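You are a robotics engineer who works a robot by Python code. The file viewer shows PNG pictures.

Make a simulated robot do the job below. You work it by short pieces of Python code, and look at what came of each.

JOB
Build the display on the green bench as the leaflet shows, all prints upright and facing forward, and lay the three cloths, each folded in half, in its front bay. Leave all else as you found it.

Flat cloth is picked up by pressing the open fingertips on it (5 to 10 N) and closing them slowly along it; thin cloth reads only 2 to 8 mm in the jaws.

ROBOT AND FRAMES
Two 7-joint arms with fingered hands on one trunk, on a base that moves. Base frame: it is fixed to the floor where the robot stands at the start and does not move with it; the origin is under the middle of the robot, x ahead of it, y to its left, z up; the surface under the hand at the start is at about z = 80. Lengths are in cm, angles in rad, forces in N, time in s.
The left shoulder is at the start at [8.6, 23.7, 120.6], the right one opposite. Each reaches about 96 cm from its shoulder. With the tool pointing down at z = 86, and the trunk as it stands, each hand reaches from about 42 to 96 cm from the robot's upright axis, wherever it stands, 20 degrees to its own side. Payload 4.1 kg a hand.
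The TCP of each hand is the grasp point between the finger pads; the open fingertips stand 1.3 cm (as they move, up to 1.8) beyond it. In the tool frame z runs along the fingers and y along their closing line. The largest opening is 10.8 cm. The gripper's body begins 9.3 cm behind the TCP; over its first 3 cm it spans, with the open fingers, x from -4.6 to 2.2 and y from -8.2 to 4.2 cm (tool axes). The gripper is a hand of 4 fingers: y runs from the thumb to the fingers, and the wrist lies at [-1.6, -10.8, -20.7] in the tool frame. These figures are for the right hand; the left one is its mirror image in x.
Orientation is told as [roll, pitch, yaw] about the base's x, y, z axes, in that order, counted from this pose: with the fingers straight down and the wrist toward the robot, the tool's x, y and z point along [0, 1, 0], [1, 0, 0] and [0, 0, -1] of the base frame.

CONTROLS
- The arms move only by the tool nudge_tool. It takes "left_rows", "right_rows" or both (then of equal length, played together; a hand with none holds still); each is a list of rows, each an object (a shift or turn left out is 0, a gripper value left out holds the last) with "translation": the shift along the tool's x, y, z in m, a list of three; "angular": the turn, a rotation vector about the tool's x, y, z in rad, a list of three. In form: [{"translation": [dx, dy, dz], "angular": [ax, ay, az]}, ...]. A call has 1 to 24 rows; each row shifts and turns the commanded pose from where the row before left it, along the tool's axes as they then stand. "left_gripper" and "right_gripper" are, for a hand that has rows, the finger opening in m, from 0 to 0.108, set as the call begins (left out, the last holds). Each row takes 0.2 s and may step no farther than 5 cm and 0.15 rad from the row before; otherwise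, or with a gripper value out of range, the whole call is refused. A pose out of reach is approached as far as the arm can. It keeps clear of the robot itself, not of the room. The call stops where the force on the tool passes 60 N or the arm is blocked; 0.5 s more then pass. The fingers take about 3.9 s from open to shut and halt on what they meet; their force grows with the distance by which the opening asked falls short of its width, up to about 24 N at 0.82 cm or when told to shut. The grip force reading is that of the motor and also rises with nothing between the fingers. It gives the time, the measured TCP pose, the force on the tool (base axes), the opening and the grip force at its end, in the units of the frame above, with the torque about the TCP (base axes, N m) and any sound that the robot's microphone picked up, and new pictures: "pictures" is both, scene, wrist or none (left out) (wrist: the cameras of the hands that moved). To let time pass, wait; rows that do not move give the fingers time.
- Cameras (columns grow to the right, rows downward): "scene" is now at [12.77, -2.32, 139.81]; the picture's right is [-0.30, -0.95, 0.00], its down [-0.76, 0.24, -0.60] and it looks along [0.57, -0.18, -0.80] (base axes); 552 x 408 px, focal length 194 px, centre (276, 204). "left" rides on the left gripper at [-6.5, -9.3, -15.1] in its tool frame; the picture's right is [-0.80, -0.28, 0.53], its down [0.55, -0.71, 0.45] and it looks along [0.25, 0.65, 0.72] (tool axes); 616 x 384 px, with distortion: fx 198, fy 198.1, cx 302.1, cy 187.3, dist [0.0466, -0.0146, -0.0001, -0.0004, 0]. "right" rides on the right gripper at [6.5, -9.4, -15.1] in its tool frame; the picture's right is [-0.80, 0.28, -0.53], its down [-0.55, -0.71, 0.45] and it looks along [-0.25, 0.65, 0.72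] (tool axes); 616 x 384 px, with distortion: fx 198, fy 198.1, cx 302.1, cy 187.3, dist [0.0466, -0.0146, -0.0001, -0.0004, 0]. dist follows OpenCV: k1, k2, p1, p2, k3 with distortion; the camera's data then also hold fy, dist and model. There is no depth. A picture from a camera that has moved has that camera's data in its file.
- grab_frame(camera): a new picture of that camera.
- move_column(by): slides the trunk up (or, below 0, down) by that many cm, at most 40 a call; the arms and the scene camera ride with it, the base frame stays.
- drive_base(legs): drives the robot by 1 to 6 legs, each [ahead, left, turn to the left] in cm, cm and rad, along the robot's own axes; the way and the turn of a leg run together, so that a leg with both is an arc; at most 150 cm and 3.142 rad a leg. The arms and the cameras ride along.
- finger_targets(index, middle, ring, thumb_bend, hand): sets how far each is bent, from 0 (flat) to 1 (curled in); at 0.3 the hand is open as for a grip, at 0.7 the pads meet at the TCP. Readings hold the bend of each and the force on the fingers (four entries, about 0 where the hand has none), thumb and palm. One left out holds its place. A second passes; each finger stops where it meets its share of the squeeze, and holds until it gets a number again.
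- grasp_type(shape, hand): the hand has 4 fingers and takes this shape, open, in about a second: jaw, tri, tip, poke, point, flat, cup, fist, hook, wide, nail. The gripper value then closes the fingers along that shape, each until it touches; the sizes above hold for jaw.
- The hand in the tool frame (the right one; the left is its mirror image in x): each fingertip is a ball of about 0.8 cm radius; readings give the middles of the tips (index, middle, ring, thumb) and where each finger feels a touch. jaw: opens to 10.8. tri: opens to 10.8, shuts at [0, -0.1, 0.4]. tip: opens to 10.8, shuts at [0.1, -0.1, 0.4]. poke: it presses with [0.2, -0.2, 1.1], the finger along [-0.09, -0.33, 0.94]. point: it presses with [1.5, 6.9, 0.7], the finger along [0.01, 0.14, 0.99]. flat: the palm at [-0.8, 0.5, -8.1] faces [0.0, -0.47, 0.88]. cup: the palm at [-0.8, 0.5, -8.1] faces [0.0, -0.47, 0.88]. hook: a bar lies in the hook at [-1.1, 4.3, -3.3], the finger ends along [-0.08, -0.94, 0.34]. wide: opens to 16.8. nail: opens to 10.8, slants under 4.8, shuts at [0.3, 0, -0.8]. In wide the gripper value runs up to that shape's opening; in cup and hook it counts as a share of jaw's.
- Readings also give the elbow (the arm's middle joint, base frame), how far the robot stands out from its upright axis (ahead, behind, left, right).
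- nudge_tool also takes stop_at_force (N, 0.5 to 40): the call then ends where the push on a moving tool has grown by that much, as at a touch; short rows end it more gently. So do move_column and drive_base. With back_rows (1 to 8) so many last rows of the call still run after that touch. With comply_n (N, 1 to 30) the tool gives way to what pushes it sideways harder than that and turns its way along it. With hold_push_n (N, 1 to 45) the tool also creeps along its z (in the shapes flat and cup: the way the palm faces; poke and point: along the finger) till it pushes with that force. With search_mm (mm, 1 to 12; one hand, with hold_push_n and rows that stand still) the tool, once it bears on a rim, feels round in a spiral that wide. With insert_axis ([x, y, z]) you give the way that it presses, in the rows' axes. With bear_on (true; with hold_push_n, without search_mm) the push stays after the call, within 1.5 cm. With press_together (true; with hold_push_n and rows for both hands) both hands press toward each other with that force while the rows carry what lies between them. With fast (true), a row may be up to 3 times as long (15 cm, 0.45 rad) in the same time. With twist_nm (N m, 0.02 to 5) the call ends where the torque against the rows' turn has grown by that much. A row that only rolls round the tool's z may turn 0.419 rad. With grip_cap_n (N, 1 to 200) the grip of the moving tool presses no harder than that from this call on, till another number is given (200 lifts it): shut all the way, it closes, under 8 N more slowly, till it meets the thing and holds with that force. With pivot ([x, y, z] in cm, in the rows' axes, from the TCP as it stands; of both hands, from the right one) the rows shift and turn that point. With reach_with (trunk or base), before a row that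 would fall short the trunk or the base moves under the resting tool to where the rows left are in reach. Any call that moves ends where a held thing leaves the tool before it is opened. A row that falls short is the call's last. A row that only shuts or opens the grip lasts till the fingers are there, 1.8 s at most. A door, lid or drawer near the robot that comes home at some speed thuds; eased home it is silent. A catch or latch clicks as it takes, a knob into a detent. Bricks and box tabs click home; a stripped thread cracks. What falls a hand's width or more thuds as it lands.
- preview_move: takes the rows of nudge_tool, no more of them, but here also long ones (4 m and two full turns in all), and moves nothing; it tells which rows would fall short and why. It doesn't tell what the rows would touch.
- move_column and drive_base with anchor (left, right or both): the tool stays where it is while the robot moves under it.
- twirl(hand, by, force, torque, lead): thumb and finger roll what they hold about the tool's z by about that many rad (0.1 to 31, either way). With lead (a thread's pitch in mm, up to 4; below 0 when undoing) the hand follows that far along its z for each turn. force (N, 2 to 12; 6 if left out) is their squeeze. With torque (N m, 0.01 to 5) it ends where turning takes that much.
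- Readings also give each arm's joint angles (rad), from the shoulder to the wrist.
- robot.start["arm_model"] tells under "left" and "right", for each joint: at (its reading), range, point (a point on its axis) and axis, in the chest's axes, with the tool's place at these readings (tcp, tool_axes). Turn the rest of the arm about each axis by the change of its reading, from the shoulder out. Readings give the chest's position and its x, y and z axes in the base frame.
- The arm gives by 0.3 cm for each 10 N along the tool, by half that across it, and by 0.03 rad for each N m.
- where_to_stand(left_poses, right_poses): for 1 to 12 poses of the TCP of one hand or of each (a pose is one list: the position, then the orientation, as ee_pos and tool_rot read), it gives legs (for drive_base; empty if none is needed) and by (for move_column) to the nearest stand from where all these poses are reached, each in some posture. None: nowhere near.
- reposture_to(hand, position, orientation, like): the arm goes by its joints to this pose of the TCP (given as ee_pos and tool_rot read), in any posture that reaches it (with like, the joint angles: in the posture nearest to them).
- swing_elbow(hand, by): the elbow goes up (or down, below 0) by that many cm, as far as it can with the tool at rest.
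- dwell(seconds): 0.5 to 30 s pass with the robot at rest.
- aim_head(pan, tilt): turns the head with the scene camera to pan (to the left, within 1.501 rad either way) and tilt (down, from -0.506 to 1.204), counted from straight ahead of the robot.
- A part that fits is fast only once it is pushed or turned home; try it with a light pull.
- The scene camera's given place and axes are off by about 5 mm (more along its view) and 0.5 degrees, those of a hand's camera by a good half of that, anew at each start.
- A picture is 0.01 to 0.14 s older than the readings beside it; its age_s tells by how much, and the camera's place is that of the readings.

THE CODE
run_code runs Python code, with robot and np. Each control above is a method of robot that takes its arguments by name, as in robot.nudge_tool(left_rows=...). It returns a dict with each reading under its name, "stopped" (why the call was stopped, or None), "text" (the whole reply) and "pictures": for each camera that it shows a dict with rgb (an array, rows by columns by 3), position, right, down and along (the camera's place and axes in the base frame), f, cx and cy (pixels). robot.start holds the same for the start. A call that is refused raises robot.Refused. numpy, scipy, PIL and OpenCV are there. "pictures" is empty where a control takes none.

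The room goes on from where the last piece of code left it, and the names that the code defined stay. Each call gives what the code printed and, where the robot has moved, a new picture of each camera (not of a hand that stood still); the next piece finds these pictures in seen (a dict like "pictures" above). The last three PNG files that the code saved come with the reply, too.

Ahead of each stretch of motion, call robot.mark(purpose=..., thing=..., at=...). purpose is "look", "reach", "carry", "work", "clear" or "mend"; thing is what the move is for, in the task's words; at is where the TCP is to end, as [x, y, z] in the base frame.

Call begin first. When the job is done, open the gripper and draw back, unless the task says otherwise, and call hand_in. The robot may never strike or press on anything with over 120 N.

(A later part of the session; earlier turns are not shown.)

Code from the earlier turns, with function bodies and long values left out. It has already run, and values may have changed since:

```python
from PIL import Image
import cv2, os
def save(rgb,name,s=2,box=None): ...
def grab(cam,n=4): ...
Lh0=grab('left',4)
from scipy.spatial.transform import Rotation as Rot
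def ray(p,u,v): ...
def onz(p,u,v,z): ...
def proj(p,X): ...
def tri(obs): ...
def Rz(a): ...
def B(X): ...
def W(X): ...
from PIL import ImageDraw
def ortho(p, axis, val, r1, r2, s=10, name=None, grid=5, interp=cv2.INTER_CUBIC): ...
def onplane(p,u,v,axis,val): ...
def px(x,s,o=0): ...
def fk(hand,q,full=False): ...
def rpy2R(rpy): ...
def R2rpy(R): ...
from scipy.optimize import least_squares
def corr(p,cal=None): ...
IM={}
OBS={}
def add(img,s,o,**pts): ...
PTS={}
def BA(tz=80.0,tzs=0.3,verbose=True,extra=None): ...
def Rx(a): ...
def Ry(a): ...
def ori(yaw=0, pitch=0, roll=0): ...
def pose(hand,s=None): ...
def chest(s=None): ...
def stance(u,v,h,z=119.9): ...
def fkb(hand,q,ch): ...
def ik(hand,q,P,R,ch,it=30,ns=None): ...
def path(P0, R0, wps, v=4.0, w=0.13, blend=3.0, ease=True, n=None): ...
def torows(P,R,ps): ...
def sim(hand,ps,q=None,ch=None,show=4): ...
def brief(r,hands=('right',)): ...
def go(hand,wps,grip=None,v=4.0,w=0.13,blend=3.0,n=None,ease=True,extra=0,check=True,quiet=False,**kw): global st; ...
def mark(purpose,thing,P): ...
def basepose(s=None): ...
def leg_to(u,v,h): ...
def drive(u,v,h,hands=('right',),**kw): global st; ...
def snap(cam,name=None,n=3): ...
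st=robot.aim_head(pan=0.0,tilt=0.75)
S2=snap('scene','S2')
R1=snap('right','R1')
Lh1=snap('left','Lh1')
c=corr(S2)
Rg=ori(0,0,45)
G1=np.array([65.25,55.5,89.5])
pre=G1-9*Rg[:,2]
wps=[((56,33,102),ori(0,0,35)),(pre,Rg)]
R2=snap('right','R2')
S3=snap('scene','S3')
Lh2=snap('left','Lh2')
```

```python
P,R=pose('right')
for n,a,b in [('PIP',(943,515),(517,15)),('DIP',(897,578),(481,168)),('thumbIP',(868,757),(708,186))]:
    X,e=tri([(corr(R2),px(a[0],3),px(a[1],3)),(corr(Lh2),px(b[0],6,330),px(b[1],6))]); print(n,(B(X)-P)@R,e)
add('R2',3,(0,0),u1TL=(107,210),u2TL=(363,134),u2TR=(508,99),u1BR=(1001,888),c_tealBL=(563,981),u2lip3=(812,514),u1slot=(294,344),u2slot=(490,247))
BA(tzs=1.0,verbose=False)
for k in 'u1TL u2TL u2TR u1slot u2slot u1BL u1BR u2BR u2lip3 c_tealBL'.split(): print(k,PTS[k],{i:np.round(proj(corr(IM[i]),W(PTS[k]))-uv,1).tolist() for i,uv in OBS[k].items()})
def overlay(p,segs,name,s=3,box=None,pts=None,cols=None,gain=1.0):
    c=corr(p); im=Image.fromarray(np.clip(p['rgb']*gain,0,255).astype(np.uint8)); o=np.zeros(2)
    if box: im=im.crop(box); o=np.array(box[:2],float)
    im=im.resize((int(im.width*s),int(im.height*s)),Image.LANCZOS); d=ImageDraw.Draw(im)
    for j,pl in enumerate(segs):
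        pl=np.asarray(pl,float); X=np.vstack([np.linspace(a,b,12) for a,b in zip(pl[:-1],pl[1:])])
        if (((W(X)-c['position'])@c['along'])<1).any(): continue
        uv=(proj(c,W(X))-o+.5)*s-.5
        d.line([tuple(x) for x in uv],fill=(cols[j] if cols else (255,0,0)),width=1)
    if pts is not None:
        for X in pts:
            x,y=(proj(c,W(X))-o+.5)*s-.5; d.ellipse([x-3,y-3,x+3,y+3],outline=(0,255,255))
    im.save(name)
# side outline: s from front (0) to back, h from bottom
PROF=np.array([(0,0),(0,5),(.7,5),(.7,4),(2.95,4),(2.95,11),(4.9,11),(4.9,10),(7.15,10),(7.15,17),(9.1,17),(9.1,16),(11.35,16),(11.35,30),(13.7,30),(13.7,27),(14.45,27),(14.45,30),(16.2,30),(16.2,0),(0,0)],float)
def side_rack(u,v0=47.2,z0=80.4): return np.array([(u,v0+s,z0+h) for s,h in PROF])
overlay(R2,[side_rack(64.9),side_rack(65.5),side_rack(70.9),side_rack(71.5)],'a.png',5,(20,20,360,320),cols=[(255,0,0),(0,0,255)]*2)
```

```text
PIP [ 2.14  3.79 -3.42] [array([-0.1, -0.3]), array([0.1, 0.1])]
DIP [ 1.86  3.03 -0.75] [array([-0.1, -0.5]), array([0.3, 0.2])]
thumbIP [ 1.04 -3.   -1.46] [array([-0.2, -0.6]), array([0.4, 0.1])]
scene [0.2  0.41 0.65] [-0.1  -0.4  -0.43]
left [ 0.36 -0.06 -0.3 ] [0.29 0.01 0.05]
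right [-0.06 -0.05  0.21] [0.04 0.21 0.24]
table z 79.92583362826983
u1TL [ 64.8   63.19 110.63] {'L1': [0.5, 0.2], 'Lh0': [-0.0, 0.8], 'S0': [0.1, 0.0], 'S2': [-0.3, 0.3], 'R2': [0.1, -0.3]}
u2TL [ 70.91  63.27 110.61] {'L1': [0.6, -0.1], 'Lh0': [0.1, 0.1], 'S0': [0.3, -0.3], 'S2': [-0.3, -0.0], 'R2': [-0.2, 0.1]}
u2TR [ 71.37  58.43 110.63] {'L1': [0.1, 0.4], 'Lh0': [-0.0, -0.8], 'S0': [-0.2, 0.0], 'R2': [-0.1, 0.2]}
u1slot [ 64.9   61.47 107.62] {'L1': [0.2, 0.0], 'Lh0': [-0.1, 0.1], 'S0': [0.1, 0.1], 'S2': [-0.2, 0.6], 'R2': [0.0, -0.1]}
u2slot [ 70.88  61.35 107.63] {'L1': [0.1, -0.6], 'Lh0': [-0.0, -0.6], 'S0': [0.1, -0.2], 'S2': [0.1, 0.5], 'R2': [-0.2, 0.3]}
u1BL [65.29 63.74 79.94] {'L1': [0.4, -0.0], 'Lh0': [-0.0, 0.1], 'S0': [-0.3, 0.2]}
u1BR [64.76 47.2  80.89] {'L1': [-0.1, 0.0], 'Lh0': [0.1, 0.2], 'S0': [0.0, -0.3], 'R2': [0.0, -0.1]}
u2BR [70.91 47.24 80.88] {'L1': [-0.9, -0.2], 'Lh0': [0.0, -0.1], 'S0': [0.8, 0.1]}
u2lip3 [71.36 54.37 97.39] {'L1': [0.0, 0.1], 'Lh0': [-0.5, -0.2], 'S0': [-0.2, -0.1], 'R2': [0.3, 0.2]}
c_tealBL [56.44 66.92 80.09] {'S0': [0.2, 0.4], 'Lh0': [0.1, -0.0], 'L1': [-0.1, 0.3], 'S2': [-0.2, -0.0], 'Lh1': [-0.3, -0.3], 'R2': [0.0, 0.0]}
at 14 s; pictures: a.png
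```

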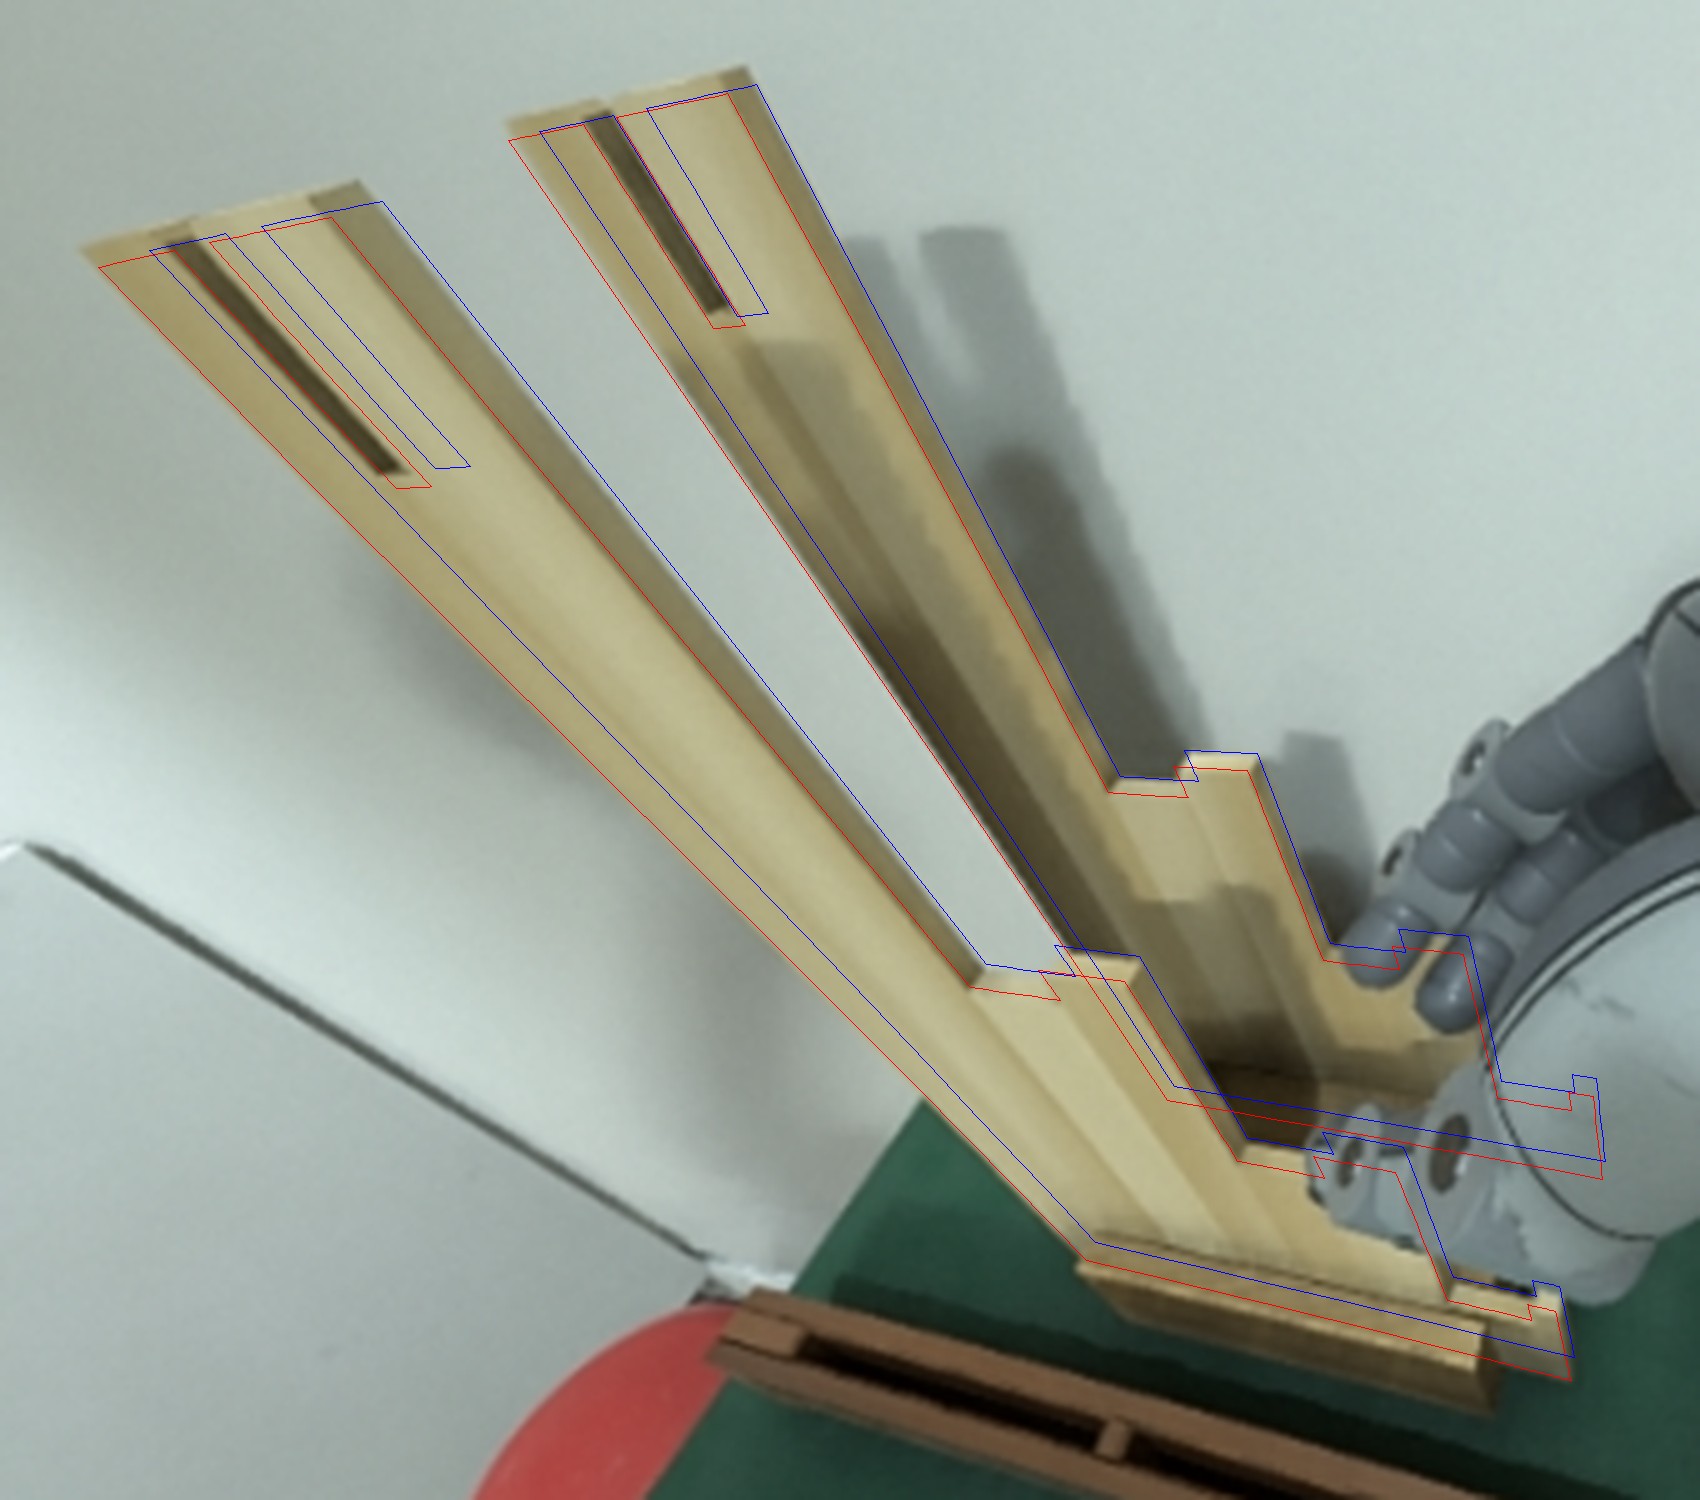

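```python
def grip(hand,w,rows=2,**kw):
    global st
    st=robot.nudge_tool(**{hand+'_rows':[{'translation':[0,0,0]}]*rows,hand+'_gripper':w/100},**kw); brief(st,(hand,)); print('   tips',st[hand+'_fingertips']); return st
G1=np.array([65.15,55.5,89.6])
go('right',[(G1,Rg)],v=2.0,stop_at_force=10)
if not st['stopped']:
    grip('right',0,rows=4)
R3=snap('right','R3'); Lh3=snap('left','Lh3'); stG1=st
overlay(R3,[side_rack(64.85,z0=80.55),side_rack(70.9,z0=80.55)],'a.png',3); save(Lh3['rgb'],'c.png',6,(280,0,566,180))
```

```text
t 18.5 stopped: None | base [10.88, 22.6, -0.35]
right P [65.09 55.51 89.6 ] z_t [ 0.    0.71 -0.7 ] y_t [ 1. -0.  0.] F [-2.  -0.1  3.5] M [-0.14  0.02 -0.09] w 2.22 gf 0.0
   q [1.154, 0.105, -1.056, 1.251, -2.641, 0.827, -1.426] elb [ 46.   7. 105.] ff [0.0, 0.1, 0.0, 0.0, 0.0, 0.0]
  > right joints allow a turn about the tool's z of: [1.396, -1.92]
t 21.2 stopped: None | base [10.88, 22.6, -0.35]
right P [65.13 55.51 89.6 ] z_t [ 0.    0.71 -0.7 ] y_t [ 1. -0. -0.] F [-1.7 -0.5  2.4] M [-0.01 -0.1  -0.16] w 0.04 gf 24.1
   q [1.154, 0.105, -1.054, 1.25, -2.641, 0.827, -1.426] elb [ 46.   7. 105.] ff [16.3, 4.9, 4.3, 0.1, 24.4, 0.0]
  > left_mean force: [-0.26, 1.47, -0.43]
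  > right_mean force: [-2.04, 0.42, 3.03]
  > right_touch: [[1.37, 0.13, 0.38], [-1.19, 0.18, 0.35], [-2.82, 0.23, 0.03], [0.14, -0.46, 0.35]]
  > right joints allow a turn about the tool's z of: [1.396, -1.92]
   tips [[1.31, 0.53, 0.42], [-1.05, 0.71, 0.29], [-2.82, 0.72, 0.02], [0.16, -1.01, 0.29]]
at 21 s; pictures: scene, right, a.png, c.png
```

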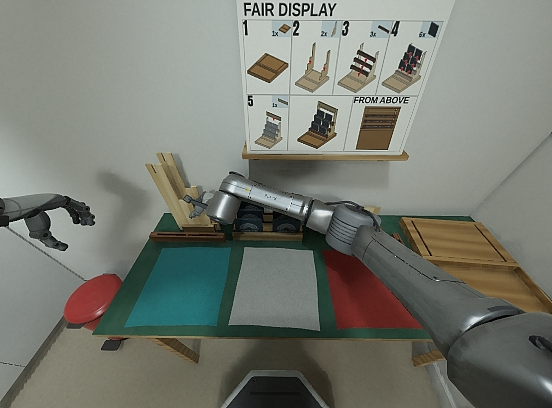

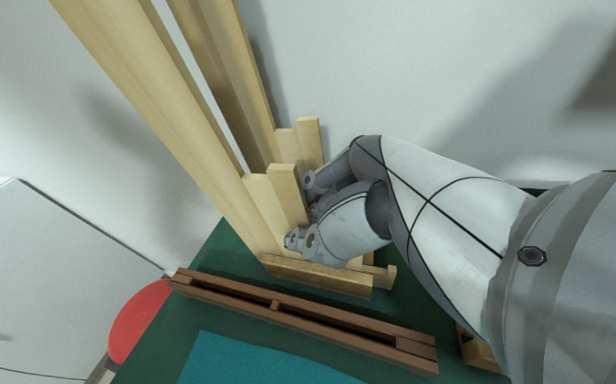

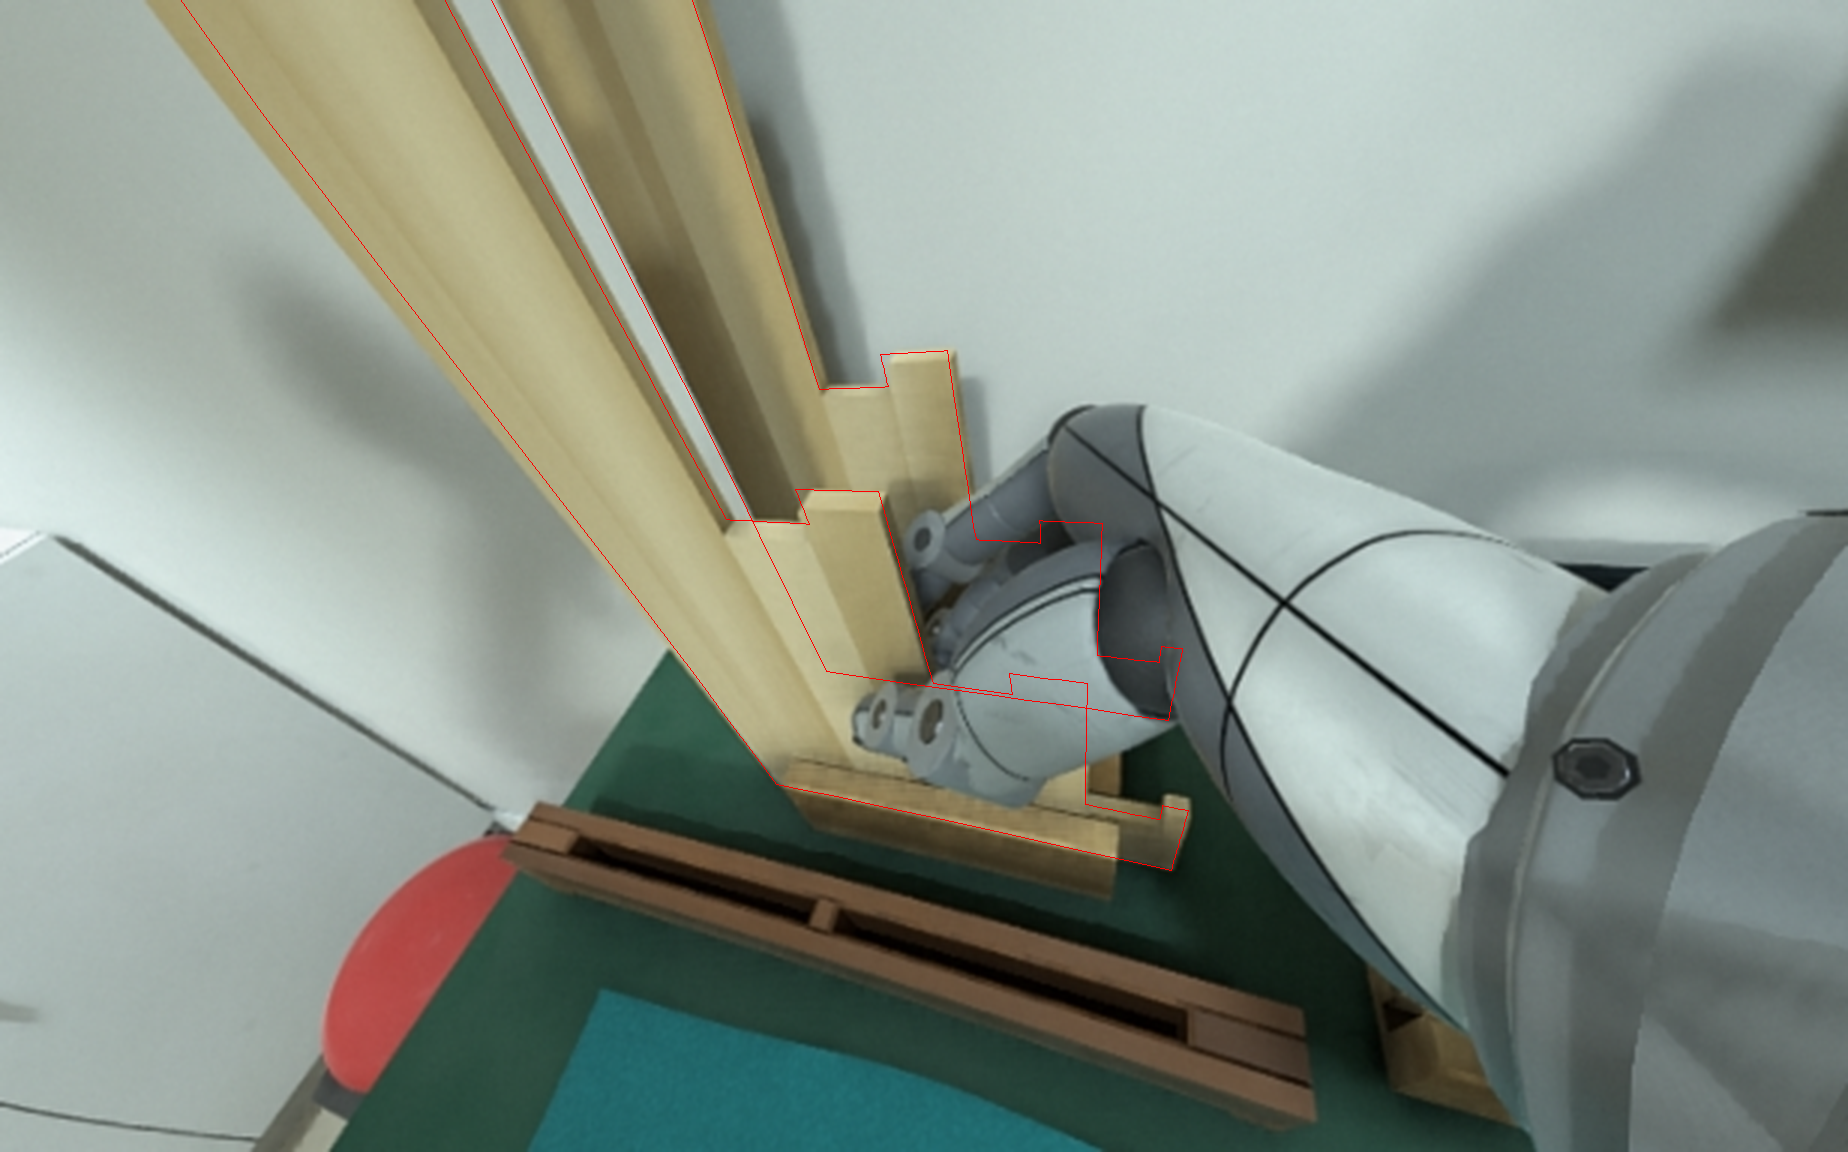

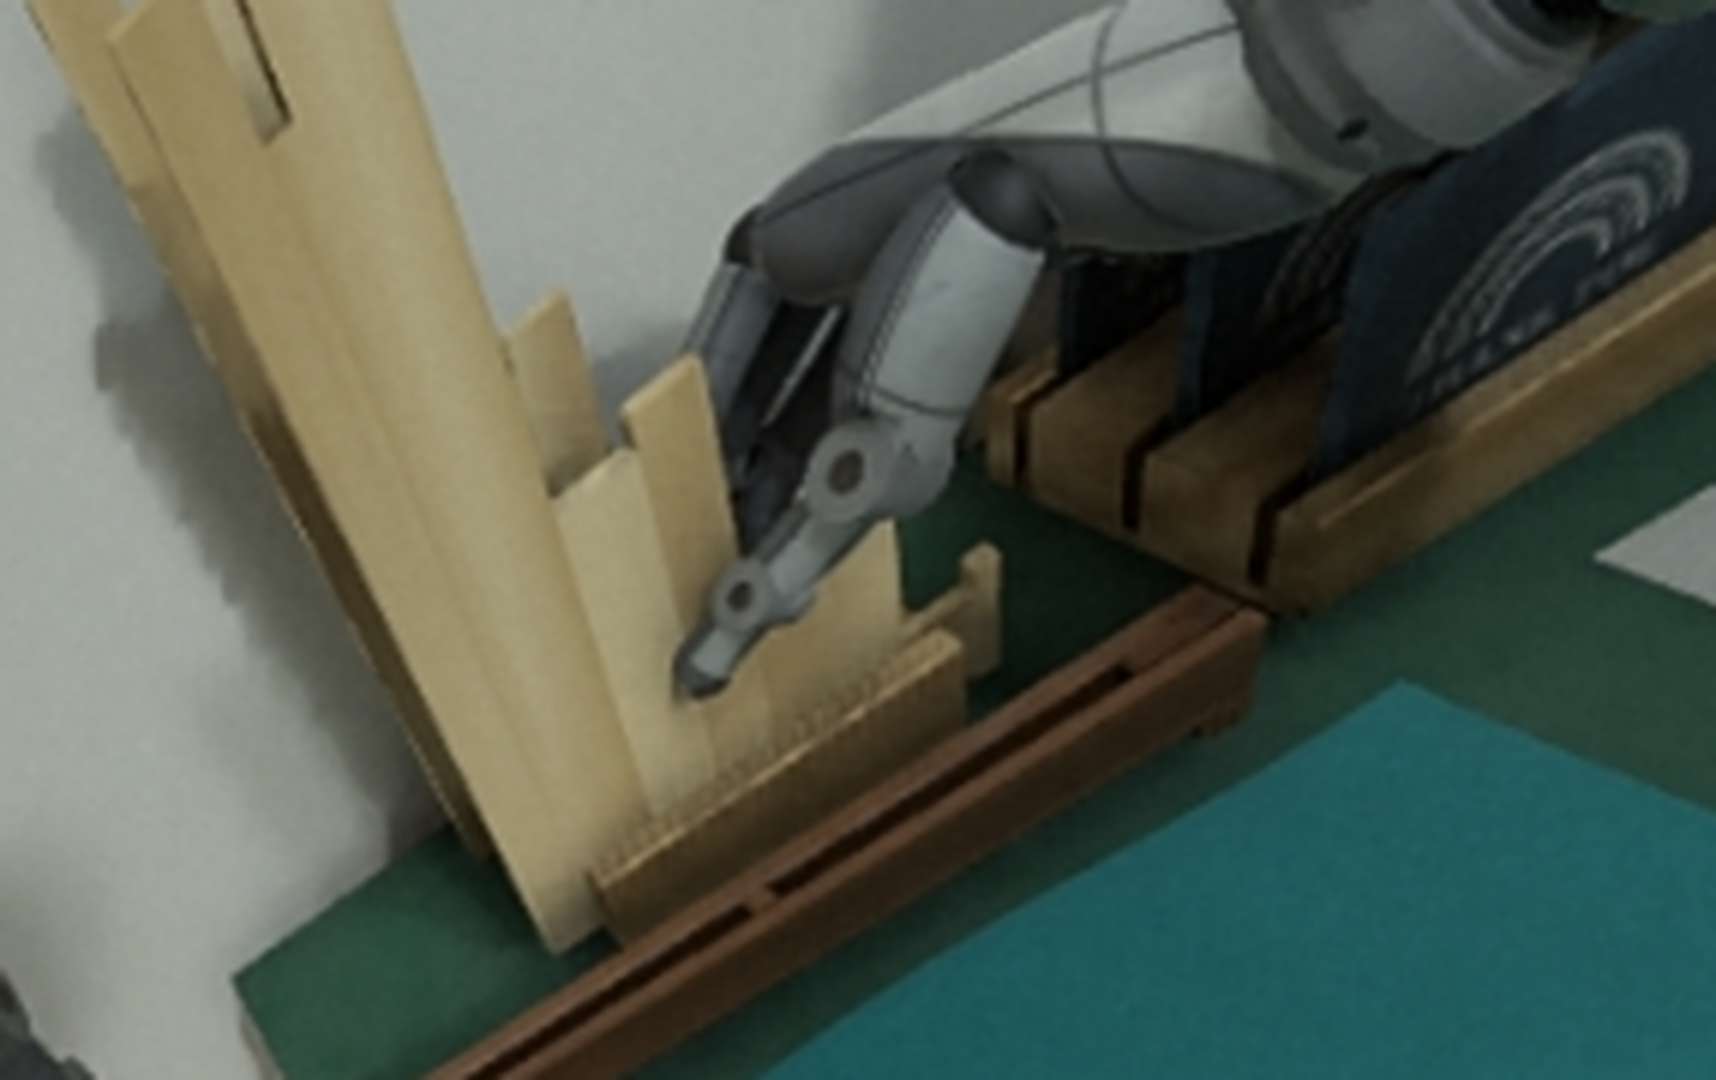

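```python
mark('carry','first stepped side',(57,50,97))
P,R=pose('right')
go('right',[(P+[0,0,4.5],R),(P+[-3,-1,7.5],R)],v=1.5,blend=1)
R4=snap('right','R4'); Lh4=snap('left','Lh4'); S4=snap('scene','S4'); st4=st
PG,RG=pose('right',stG1)
def carried(X,P0,R0,P1,R1): return (np.asarray(X)-P0)@R0@R1.T+P1
pl=carried(side_rack(64.85,z0=80.55),PG,RG,*pose('right'))
overlay(R4,[pl],'a.png',3); overlay(Lh4,[pl],'b.png',6,(280,0,566,180)); overlay(S4,[pl],'c.png',10,(120,115,260,250))
```

```text
t 23.3 stopped: None | base [10.88, 22.6, -0.35]
right P [62.16 54.47 97.14] z_t [ 0.    0.71 -0.7 ] y_t [ 1. -0.  0.] F [-1.4  1.4  2.6] M [-0.35  0.15 -0.4 ] w 0.15 gf 23.9
   q [1.264, 0.19, -1.059, 1.463, -2.571, 0.995, -1.312] elb [ 48.   5. 110.] ff [14.5, 4.7, 1.7, 0.0, 21.1, 0.1]
  > right_touch: [[0.68, 0.3, 0.37], [-1.0, 0.14, 0.25], [-2.56, -0.12, -0.14], [0.05, -0.39, 0.28]]
  > right joints allow a turn about the tool's z of: [1.92, -2.618]
at 23 s; pictures: scene, right, a.png, b.png, c.png
```

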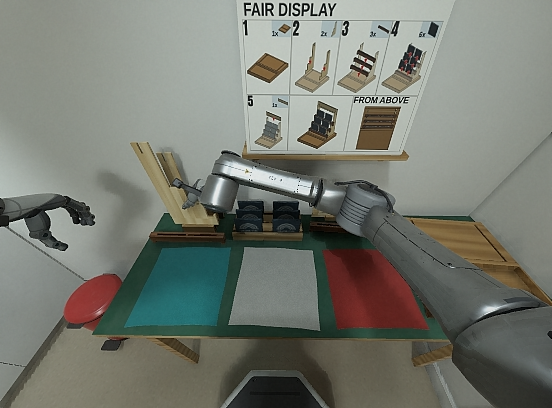

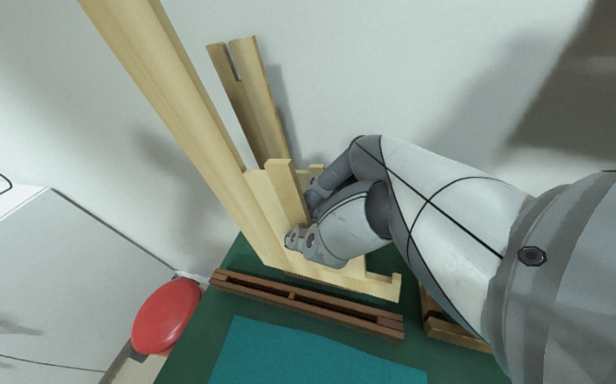

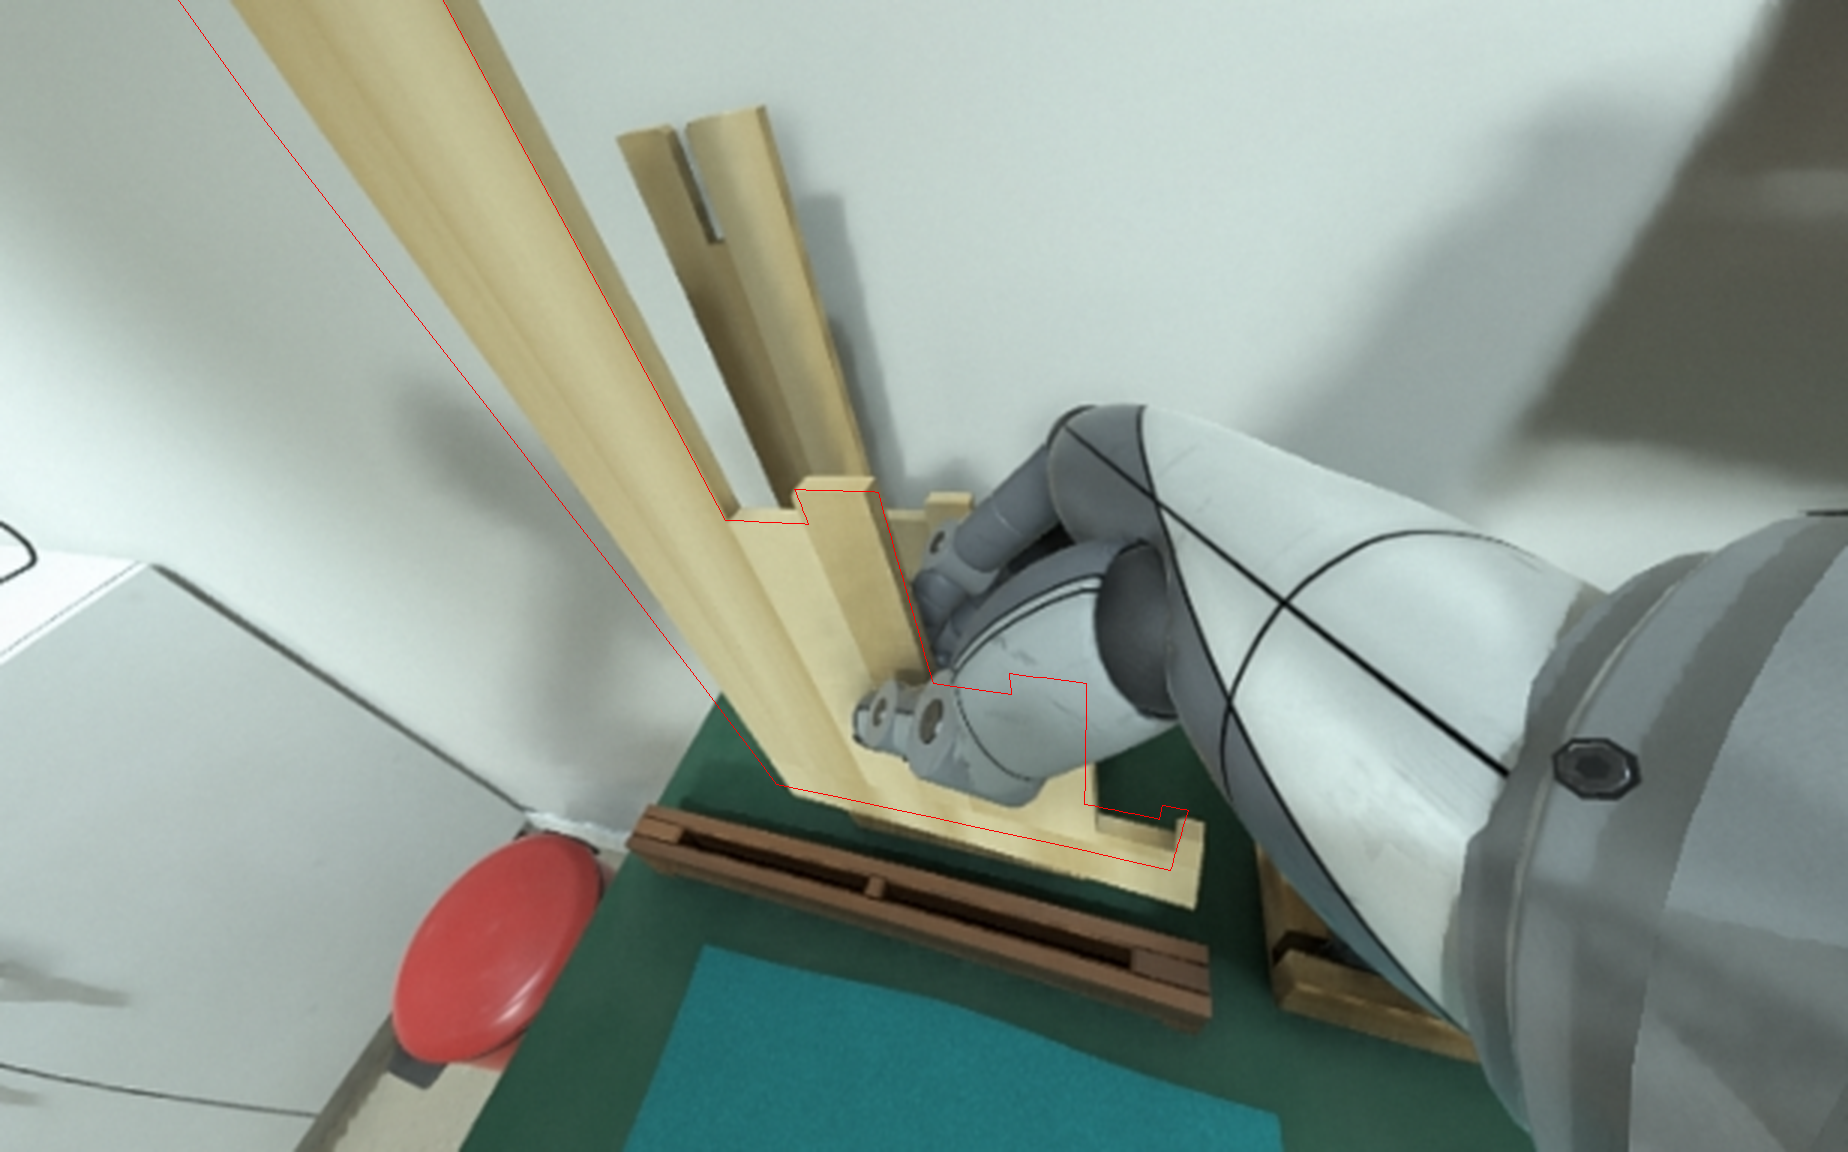

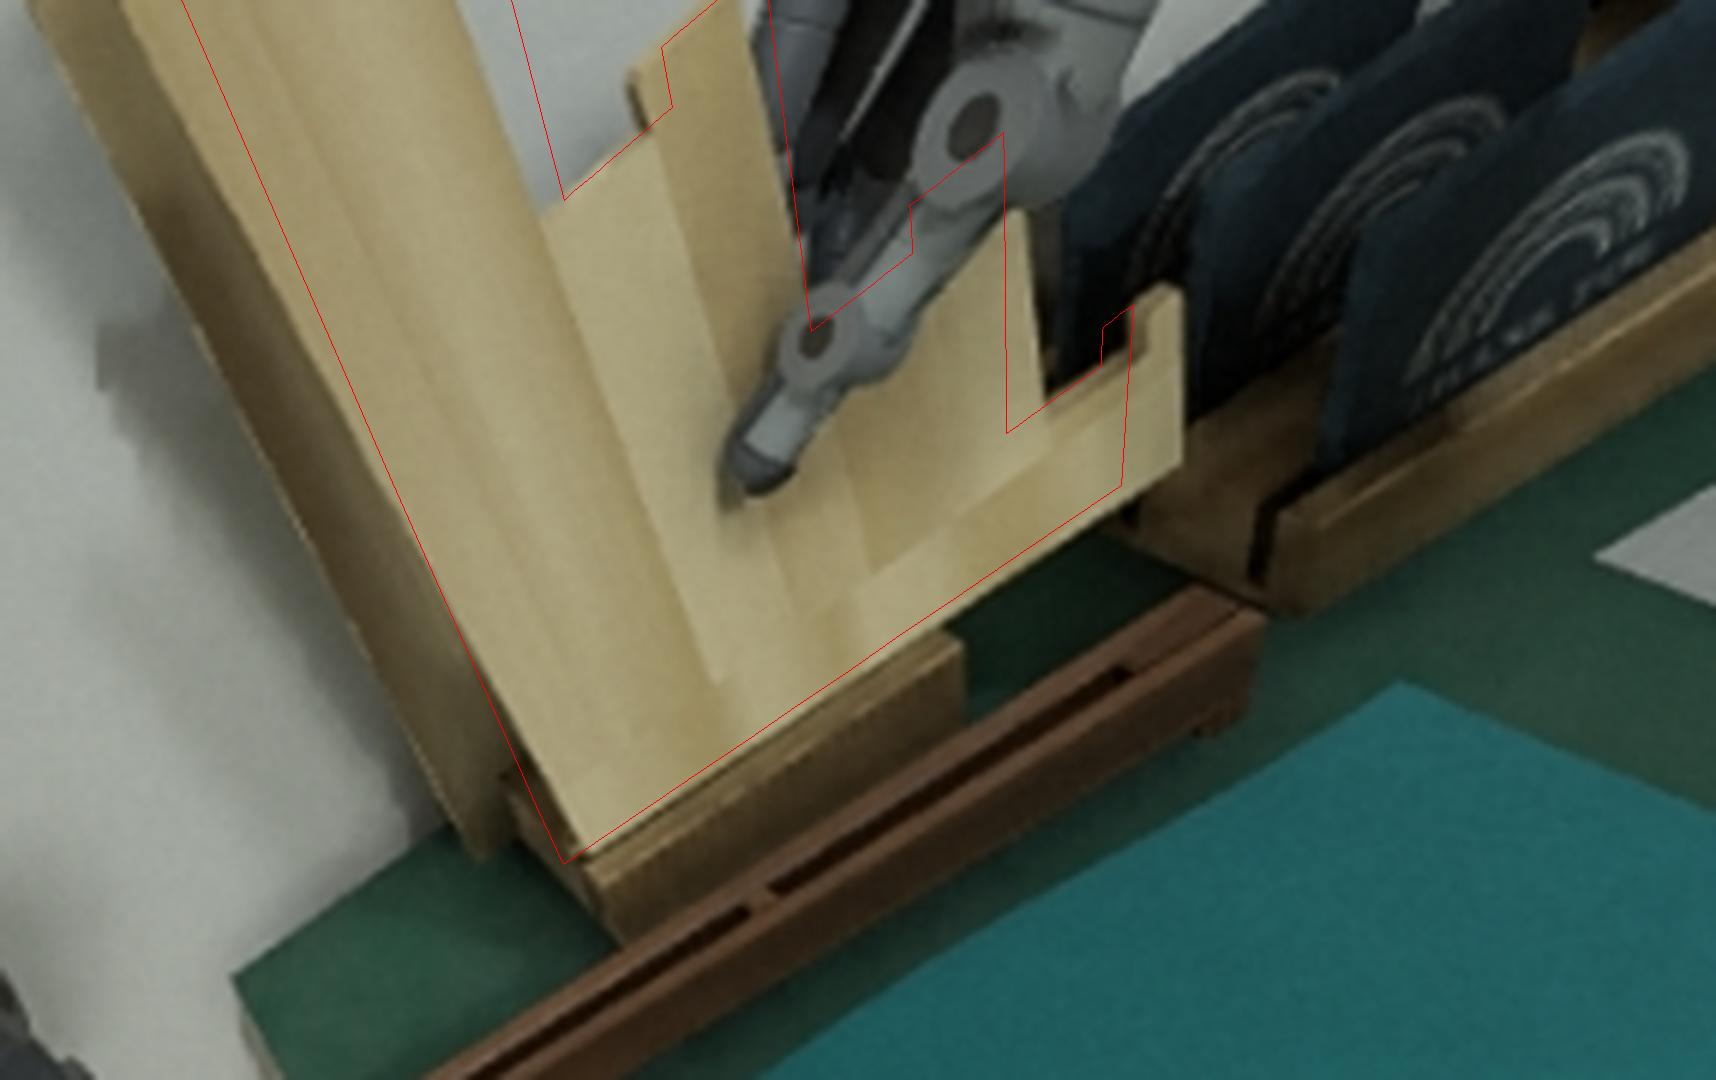

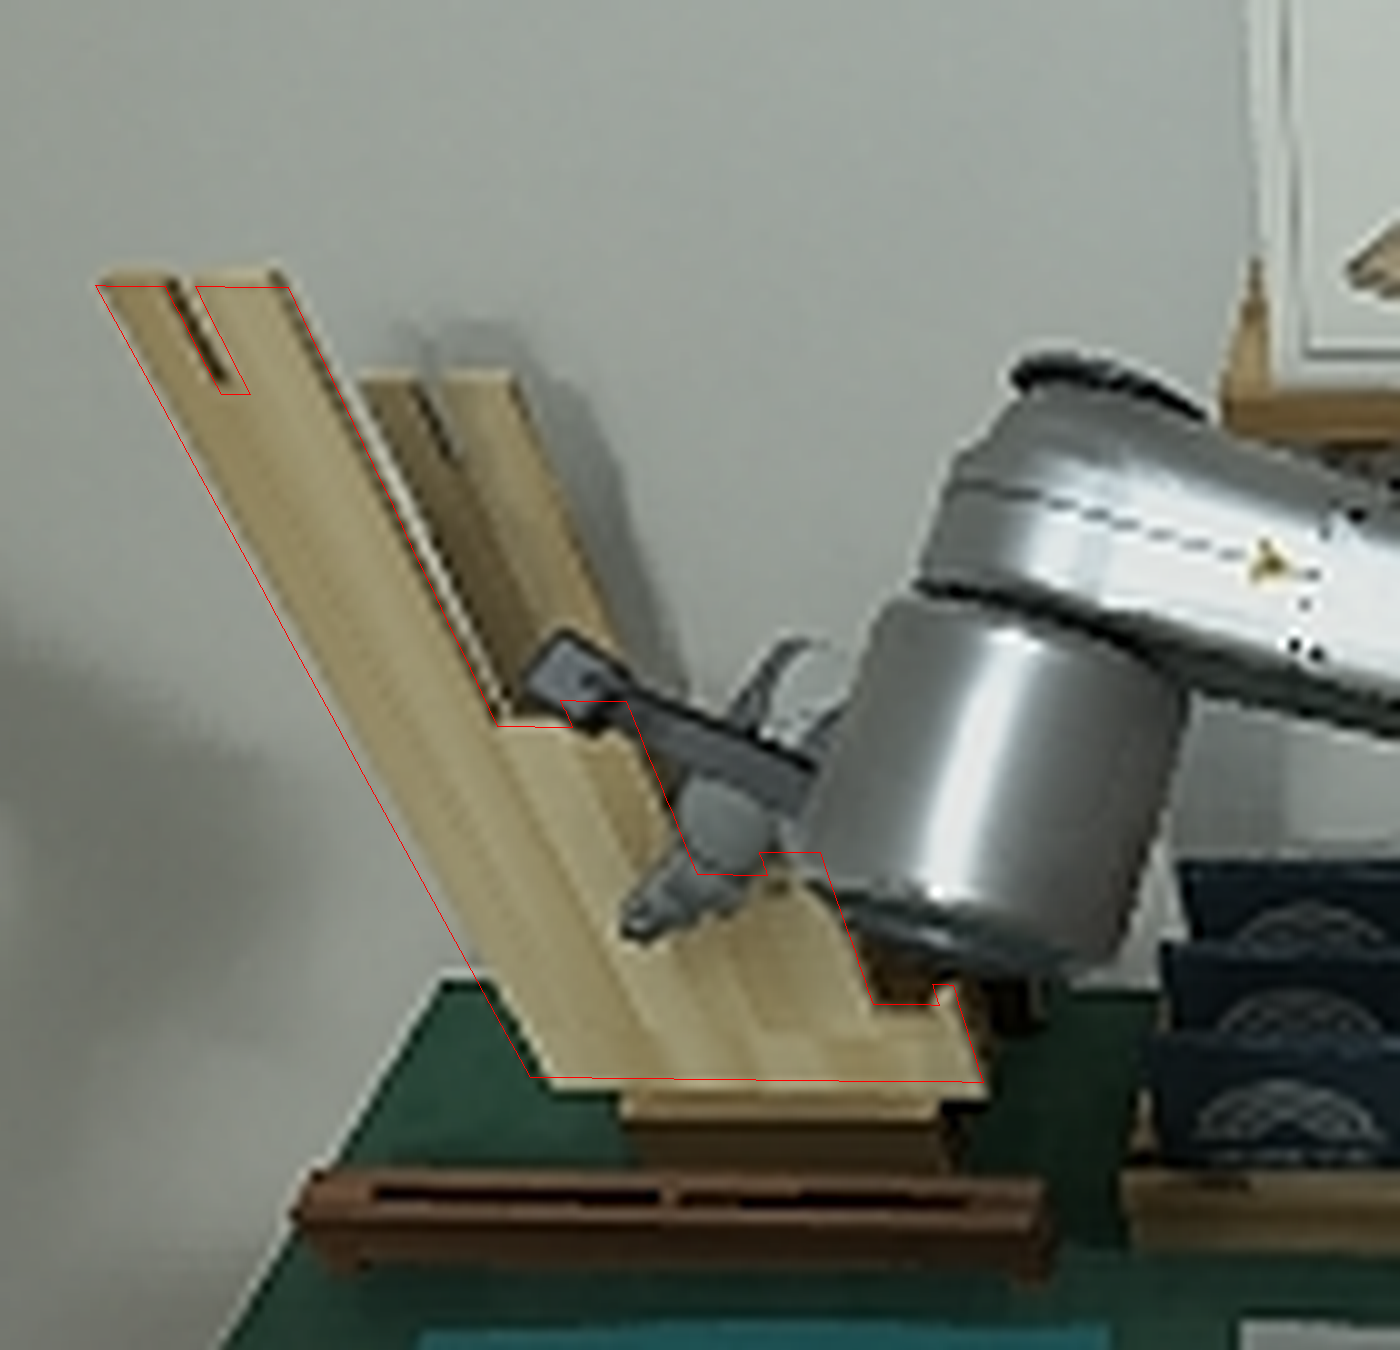

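```python
from scipy.ndimage import map_coordinates, gaussian_filter
TH=0.6
def sp(s,h,side=1): return np.array([s,side*TH/2,h],float)
SIDE=np.array([sp(s,h) for s,h in PROF]); SIDEb=SIDE*[1,-1,1]
def fitpose(P0,R0,obs,prior=None):
    # obs: list of (img, model point, (u,v), sigma)
    cs={id(p):corr(p) for p,_,_,_ in obs}
    def res(x):
        R=Rot.from_rotvec(x[3:]).as_matrix()@R0; P=P0+x[:3]
        o=[(proj(cs[id(p)],W(P+R@m))-uv)/sg for p,m,uv,sg in obs]
        if prior: o.append(prior(P,R))
        return np.concatenate(o)
    s=least_squares(res,np.zeros(6),loss='soft_l1',f_scale=2)
    print('res',s.fun.round(1))
    return P0+s.x[:3],Rot.from_rotvec(s.x[3:]).as_matrix()@R0
def pk(x,y,s,o=(0,0)): return np.array([px(x,s,o[0]),px(y,s,o[1])])
def edgepts(p,A,Bq,rng=2.5,step=3.0,mask=None,pol=None,trim=1.5):
    # measured edge positions near the image of the 3D segment A-Bq (bench frame)
    c=corr(p); t=np.linspace(0,1,200); X=A+(Bq-A)*t[:,None]
    ok=((W(X)-c['position'])@c['along'])>2
    t=t[ok]; X=X[ok]
    if len(t)<3: return []
    uv=proj(c,W(X)); L=np.r_[0,np.cumsum(np.linalg.norm(np.diff(uv,axis=0),axis=1))]
    if 'sm' not in p: p['sm']=gaussian_filter(np.asarray(p['rgb'],float),(0.5,0.5,0))
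    im=p['sm']; H,Wd=im.shape[:2]; out=[]
    if L[-1]<2*trim+.5: return []
    for l in np.linspace(trim,L[-1]-trim,max(2,int((L[-1]-2*trim)/step)+1)):
        tt=np.interp(l,L,t); q=np.array([np.interp(l,L,uv[:,k]) for k in (0,1)])
        q2=np.array([np.interp(l+.5,L,uv[:,k]) for k in (0,1)]); d=(q2-q)/np.linalg.norm(q2-q); n=np.array([-d[1],d[0]])
        if not(4<q[0]<Wd-5 and 4<q[1]<H-5): continue
        if mask is not None and mask[int(q[1]),int(q[0])]: continue
        o=np.arange(-rng-.5,rng+.51,.1)
        prof=np.mean([[map_coordinates(im[...,k],[q[1]+o*n[1]+e*d[1],q[0]+o*n[0]+e*d[0]],order=1) for k in range(3)] for e in (-1,0,1)],0)
        g=prof[:,10:]-prof[:,:-10]; oo=o[5:-5]
        m=np.linalg.norm(g,axis=0) if pol is None else np.maximum(pol*g.sum(0)/1.7,0)
        i=m.argmax()
        if m[i]<7 or i==0 or i==len(m)-1: continue
        w_=np.maximum(m-0.6*m[i],0)*(abs(oo-oo[i])<1.3)
        out.append((tt,q+n*(w_@oo/w_.sum()),n,m[i]))
    return out
def fitedges(model,x0,views,rngs=(3,2,1.5),prior=None,verbose=True):
    # model(x)-> dict name->(A,B); views: list of (img, names, mask, sigma)
    x=np.array(x0,float)
    for rng in rngs:
        M=model(x); data=[]
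        for p,names,mask,sg in views:
            for nm in names:
                pol=None
                if isinstance(nm,tuple): nm,pol=nm
                e=edgepts(p,*M[nm],rng=rng,mask=mask,pol=pol)
                if e: data.append((corr(p),nm,np.array([a[0] for a in e]),np.array([a[1] for a in e]),np.array([a[2] for a in e]),sg*max(1,(len(e)/8)**.5)))
        def parts(x):
            M=model(x); return [((proj(c,W(M[nm][0]+(M[nm][1]-M[nm][0])*t[:,None]))-q)*n).sum(1) for c,nm,t,q,n,sg in data]
        def res(x):
            o=[a/d[5] for a,d in zip(parts(x),data)]
            if prior: o.append(np.asarray(prior(x),float))
            return np.concatenate(o)
        s=least_squares(res,x,loss='soft_l1',f_scale=1.0,x_scale='jac'); x=s.x
    if verbose: print(' '.join(f"{d[0]['cam'][0]}:{d[1]}({len(a)}) {np.median(a):+.1f}" for a,d in zip(parts(x),data)))
    sd=np.sqrt(np.diag(np.linalg.pinv(s.jac.T@s.jac)))
    return x,sd
def polymask(poly,shape=(384,616),s=3):
    m=np.zeros(shape,np.uint8); cv2.fillPoly(m,[np.round(np.array(poly)/s).astype(np.int32)],1); return cv2.dilate(m,np.ones((7,7),np.uint8))>0
HM=polymask([(850,715),(880,682),(935,670),(912,590),(930,525),(1045,440),(1080,400),(1150,400),(1600,580),(1848,500),(1848,1152),(1530,1152),(1450,1020),(1300,900),(1175,735),(1050,780),(1020,810),(910,780),(855,745)])
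Rrack=np.array([[0,1,0],[-1,0,0],[0,0,1.]]).T
P,R=pose('right')
Pp=carried([65.15,47.2,80.55],PG,RG,P,R); Rp=R@RG.T@Rrack
o1=(280,0); o2=(120,115)
obs=[(R4,sp(0,0),pk(1195,909,3),.5),(R4,sp(16.2,0),pk(792,795,3),.5),(R4,sp(0,5),pk(1203,826,3),1),(R4,sp(7.15,17),pk(868,491,3),.7),(R4,sp(11.35,16),pk(730,519,3),.7),
(Lh4,sp(0,0),pk(1183,462,6,o1),.5),(Lh4,sp(16.2,0),pk(592,852,6,o1),.5),(Lh4,sp(11.35,16),pk(541,220,6,o1),.7),(Lh4,sp(2.95,4),pk(1046,425,6,o1),1),
(S4,sp(16.2,30),pk(97,278,10,o2),.5),(S4,sp(16.2,0),pk(553,1090,10,o2),.5),(S4,sp(0,0),pk(988,1099,10,o2),.5)]
Pp,Rp=fitpose(Pp,Rp,obs); print(Pp,np.degrees(Rot.from_matrix(Rp@Rrack.T).as_rotvec()))
overlay(R4,[Pp+SIDE@Rp.T,Pp+SIDEb@Rp.T],'a.png',5,(60,0,420,320),cols=[(255,0,0),(0,0,255)]); overlay(Lh4,[Pp+SIDE@Rp.T],'b.png',6,(280,0,566,180))
```

```text
res [-0.4 -1.9  0.8 -0.2  0.8  3.7 -0.5 -1.7 -0.4 -0.5  1.   1.9 -0.3  3.8  1.4  0.   0.4 -0.7  0.3  1.1  0.2 -0.   0.7 -0.1]
[61.07 45.49 88.54] [-3.43  2.66 -3.61]
at 23 s; pictures: a.png, b.png
```

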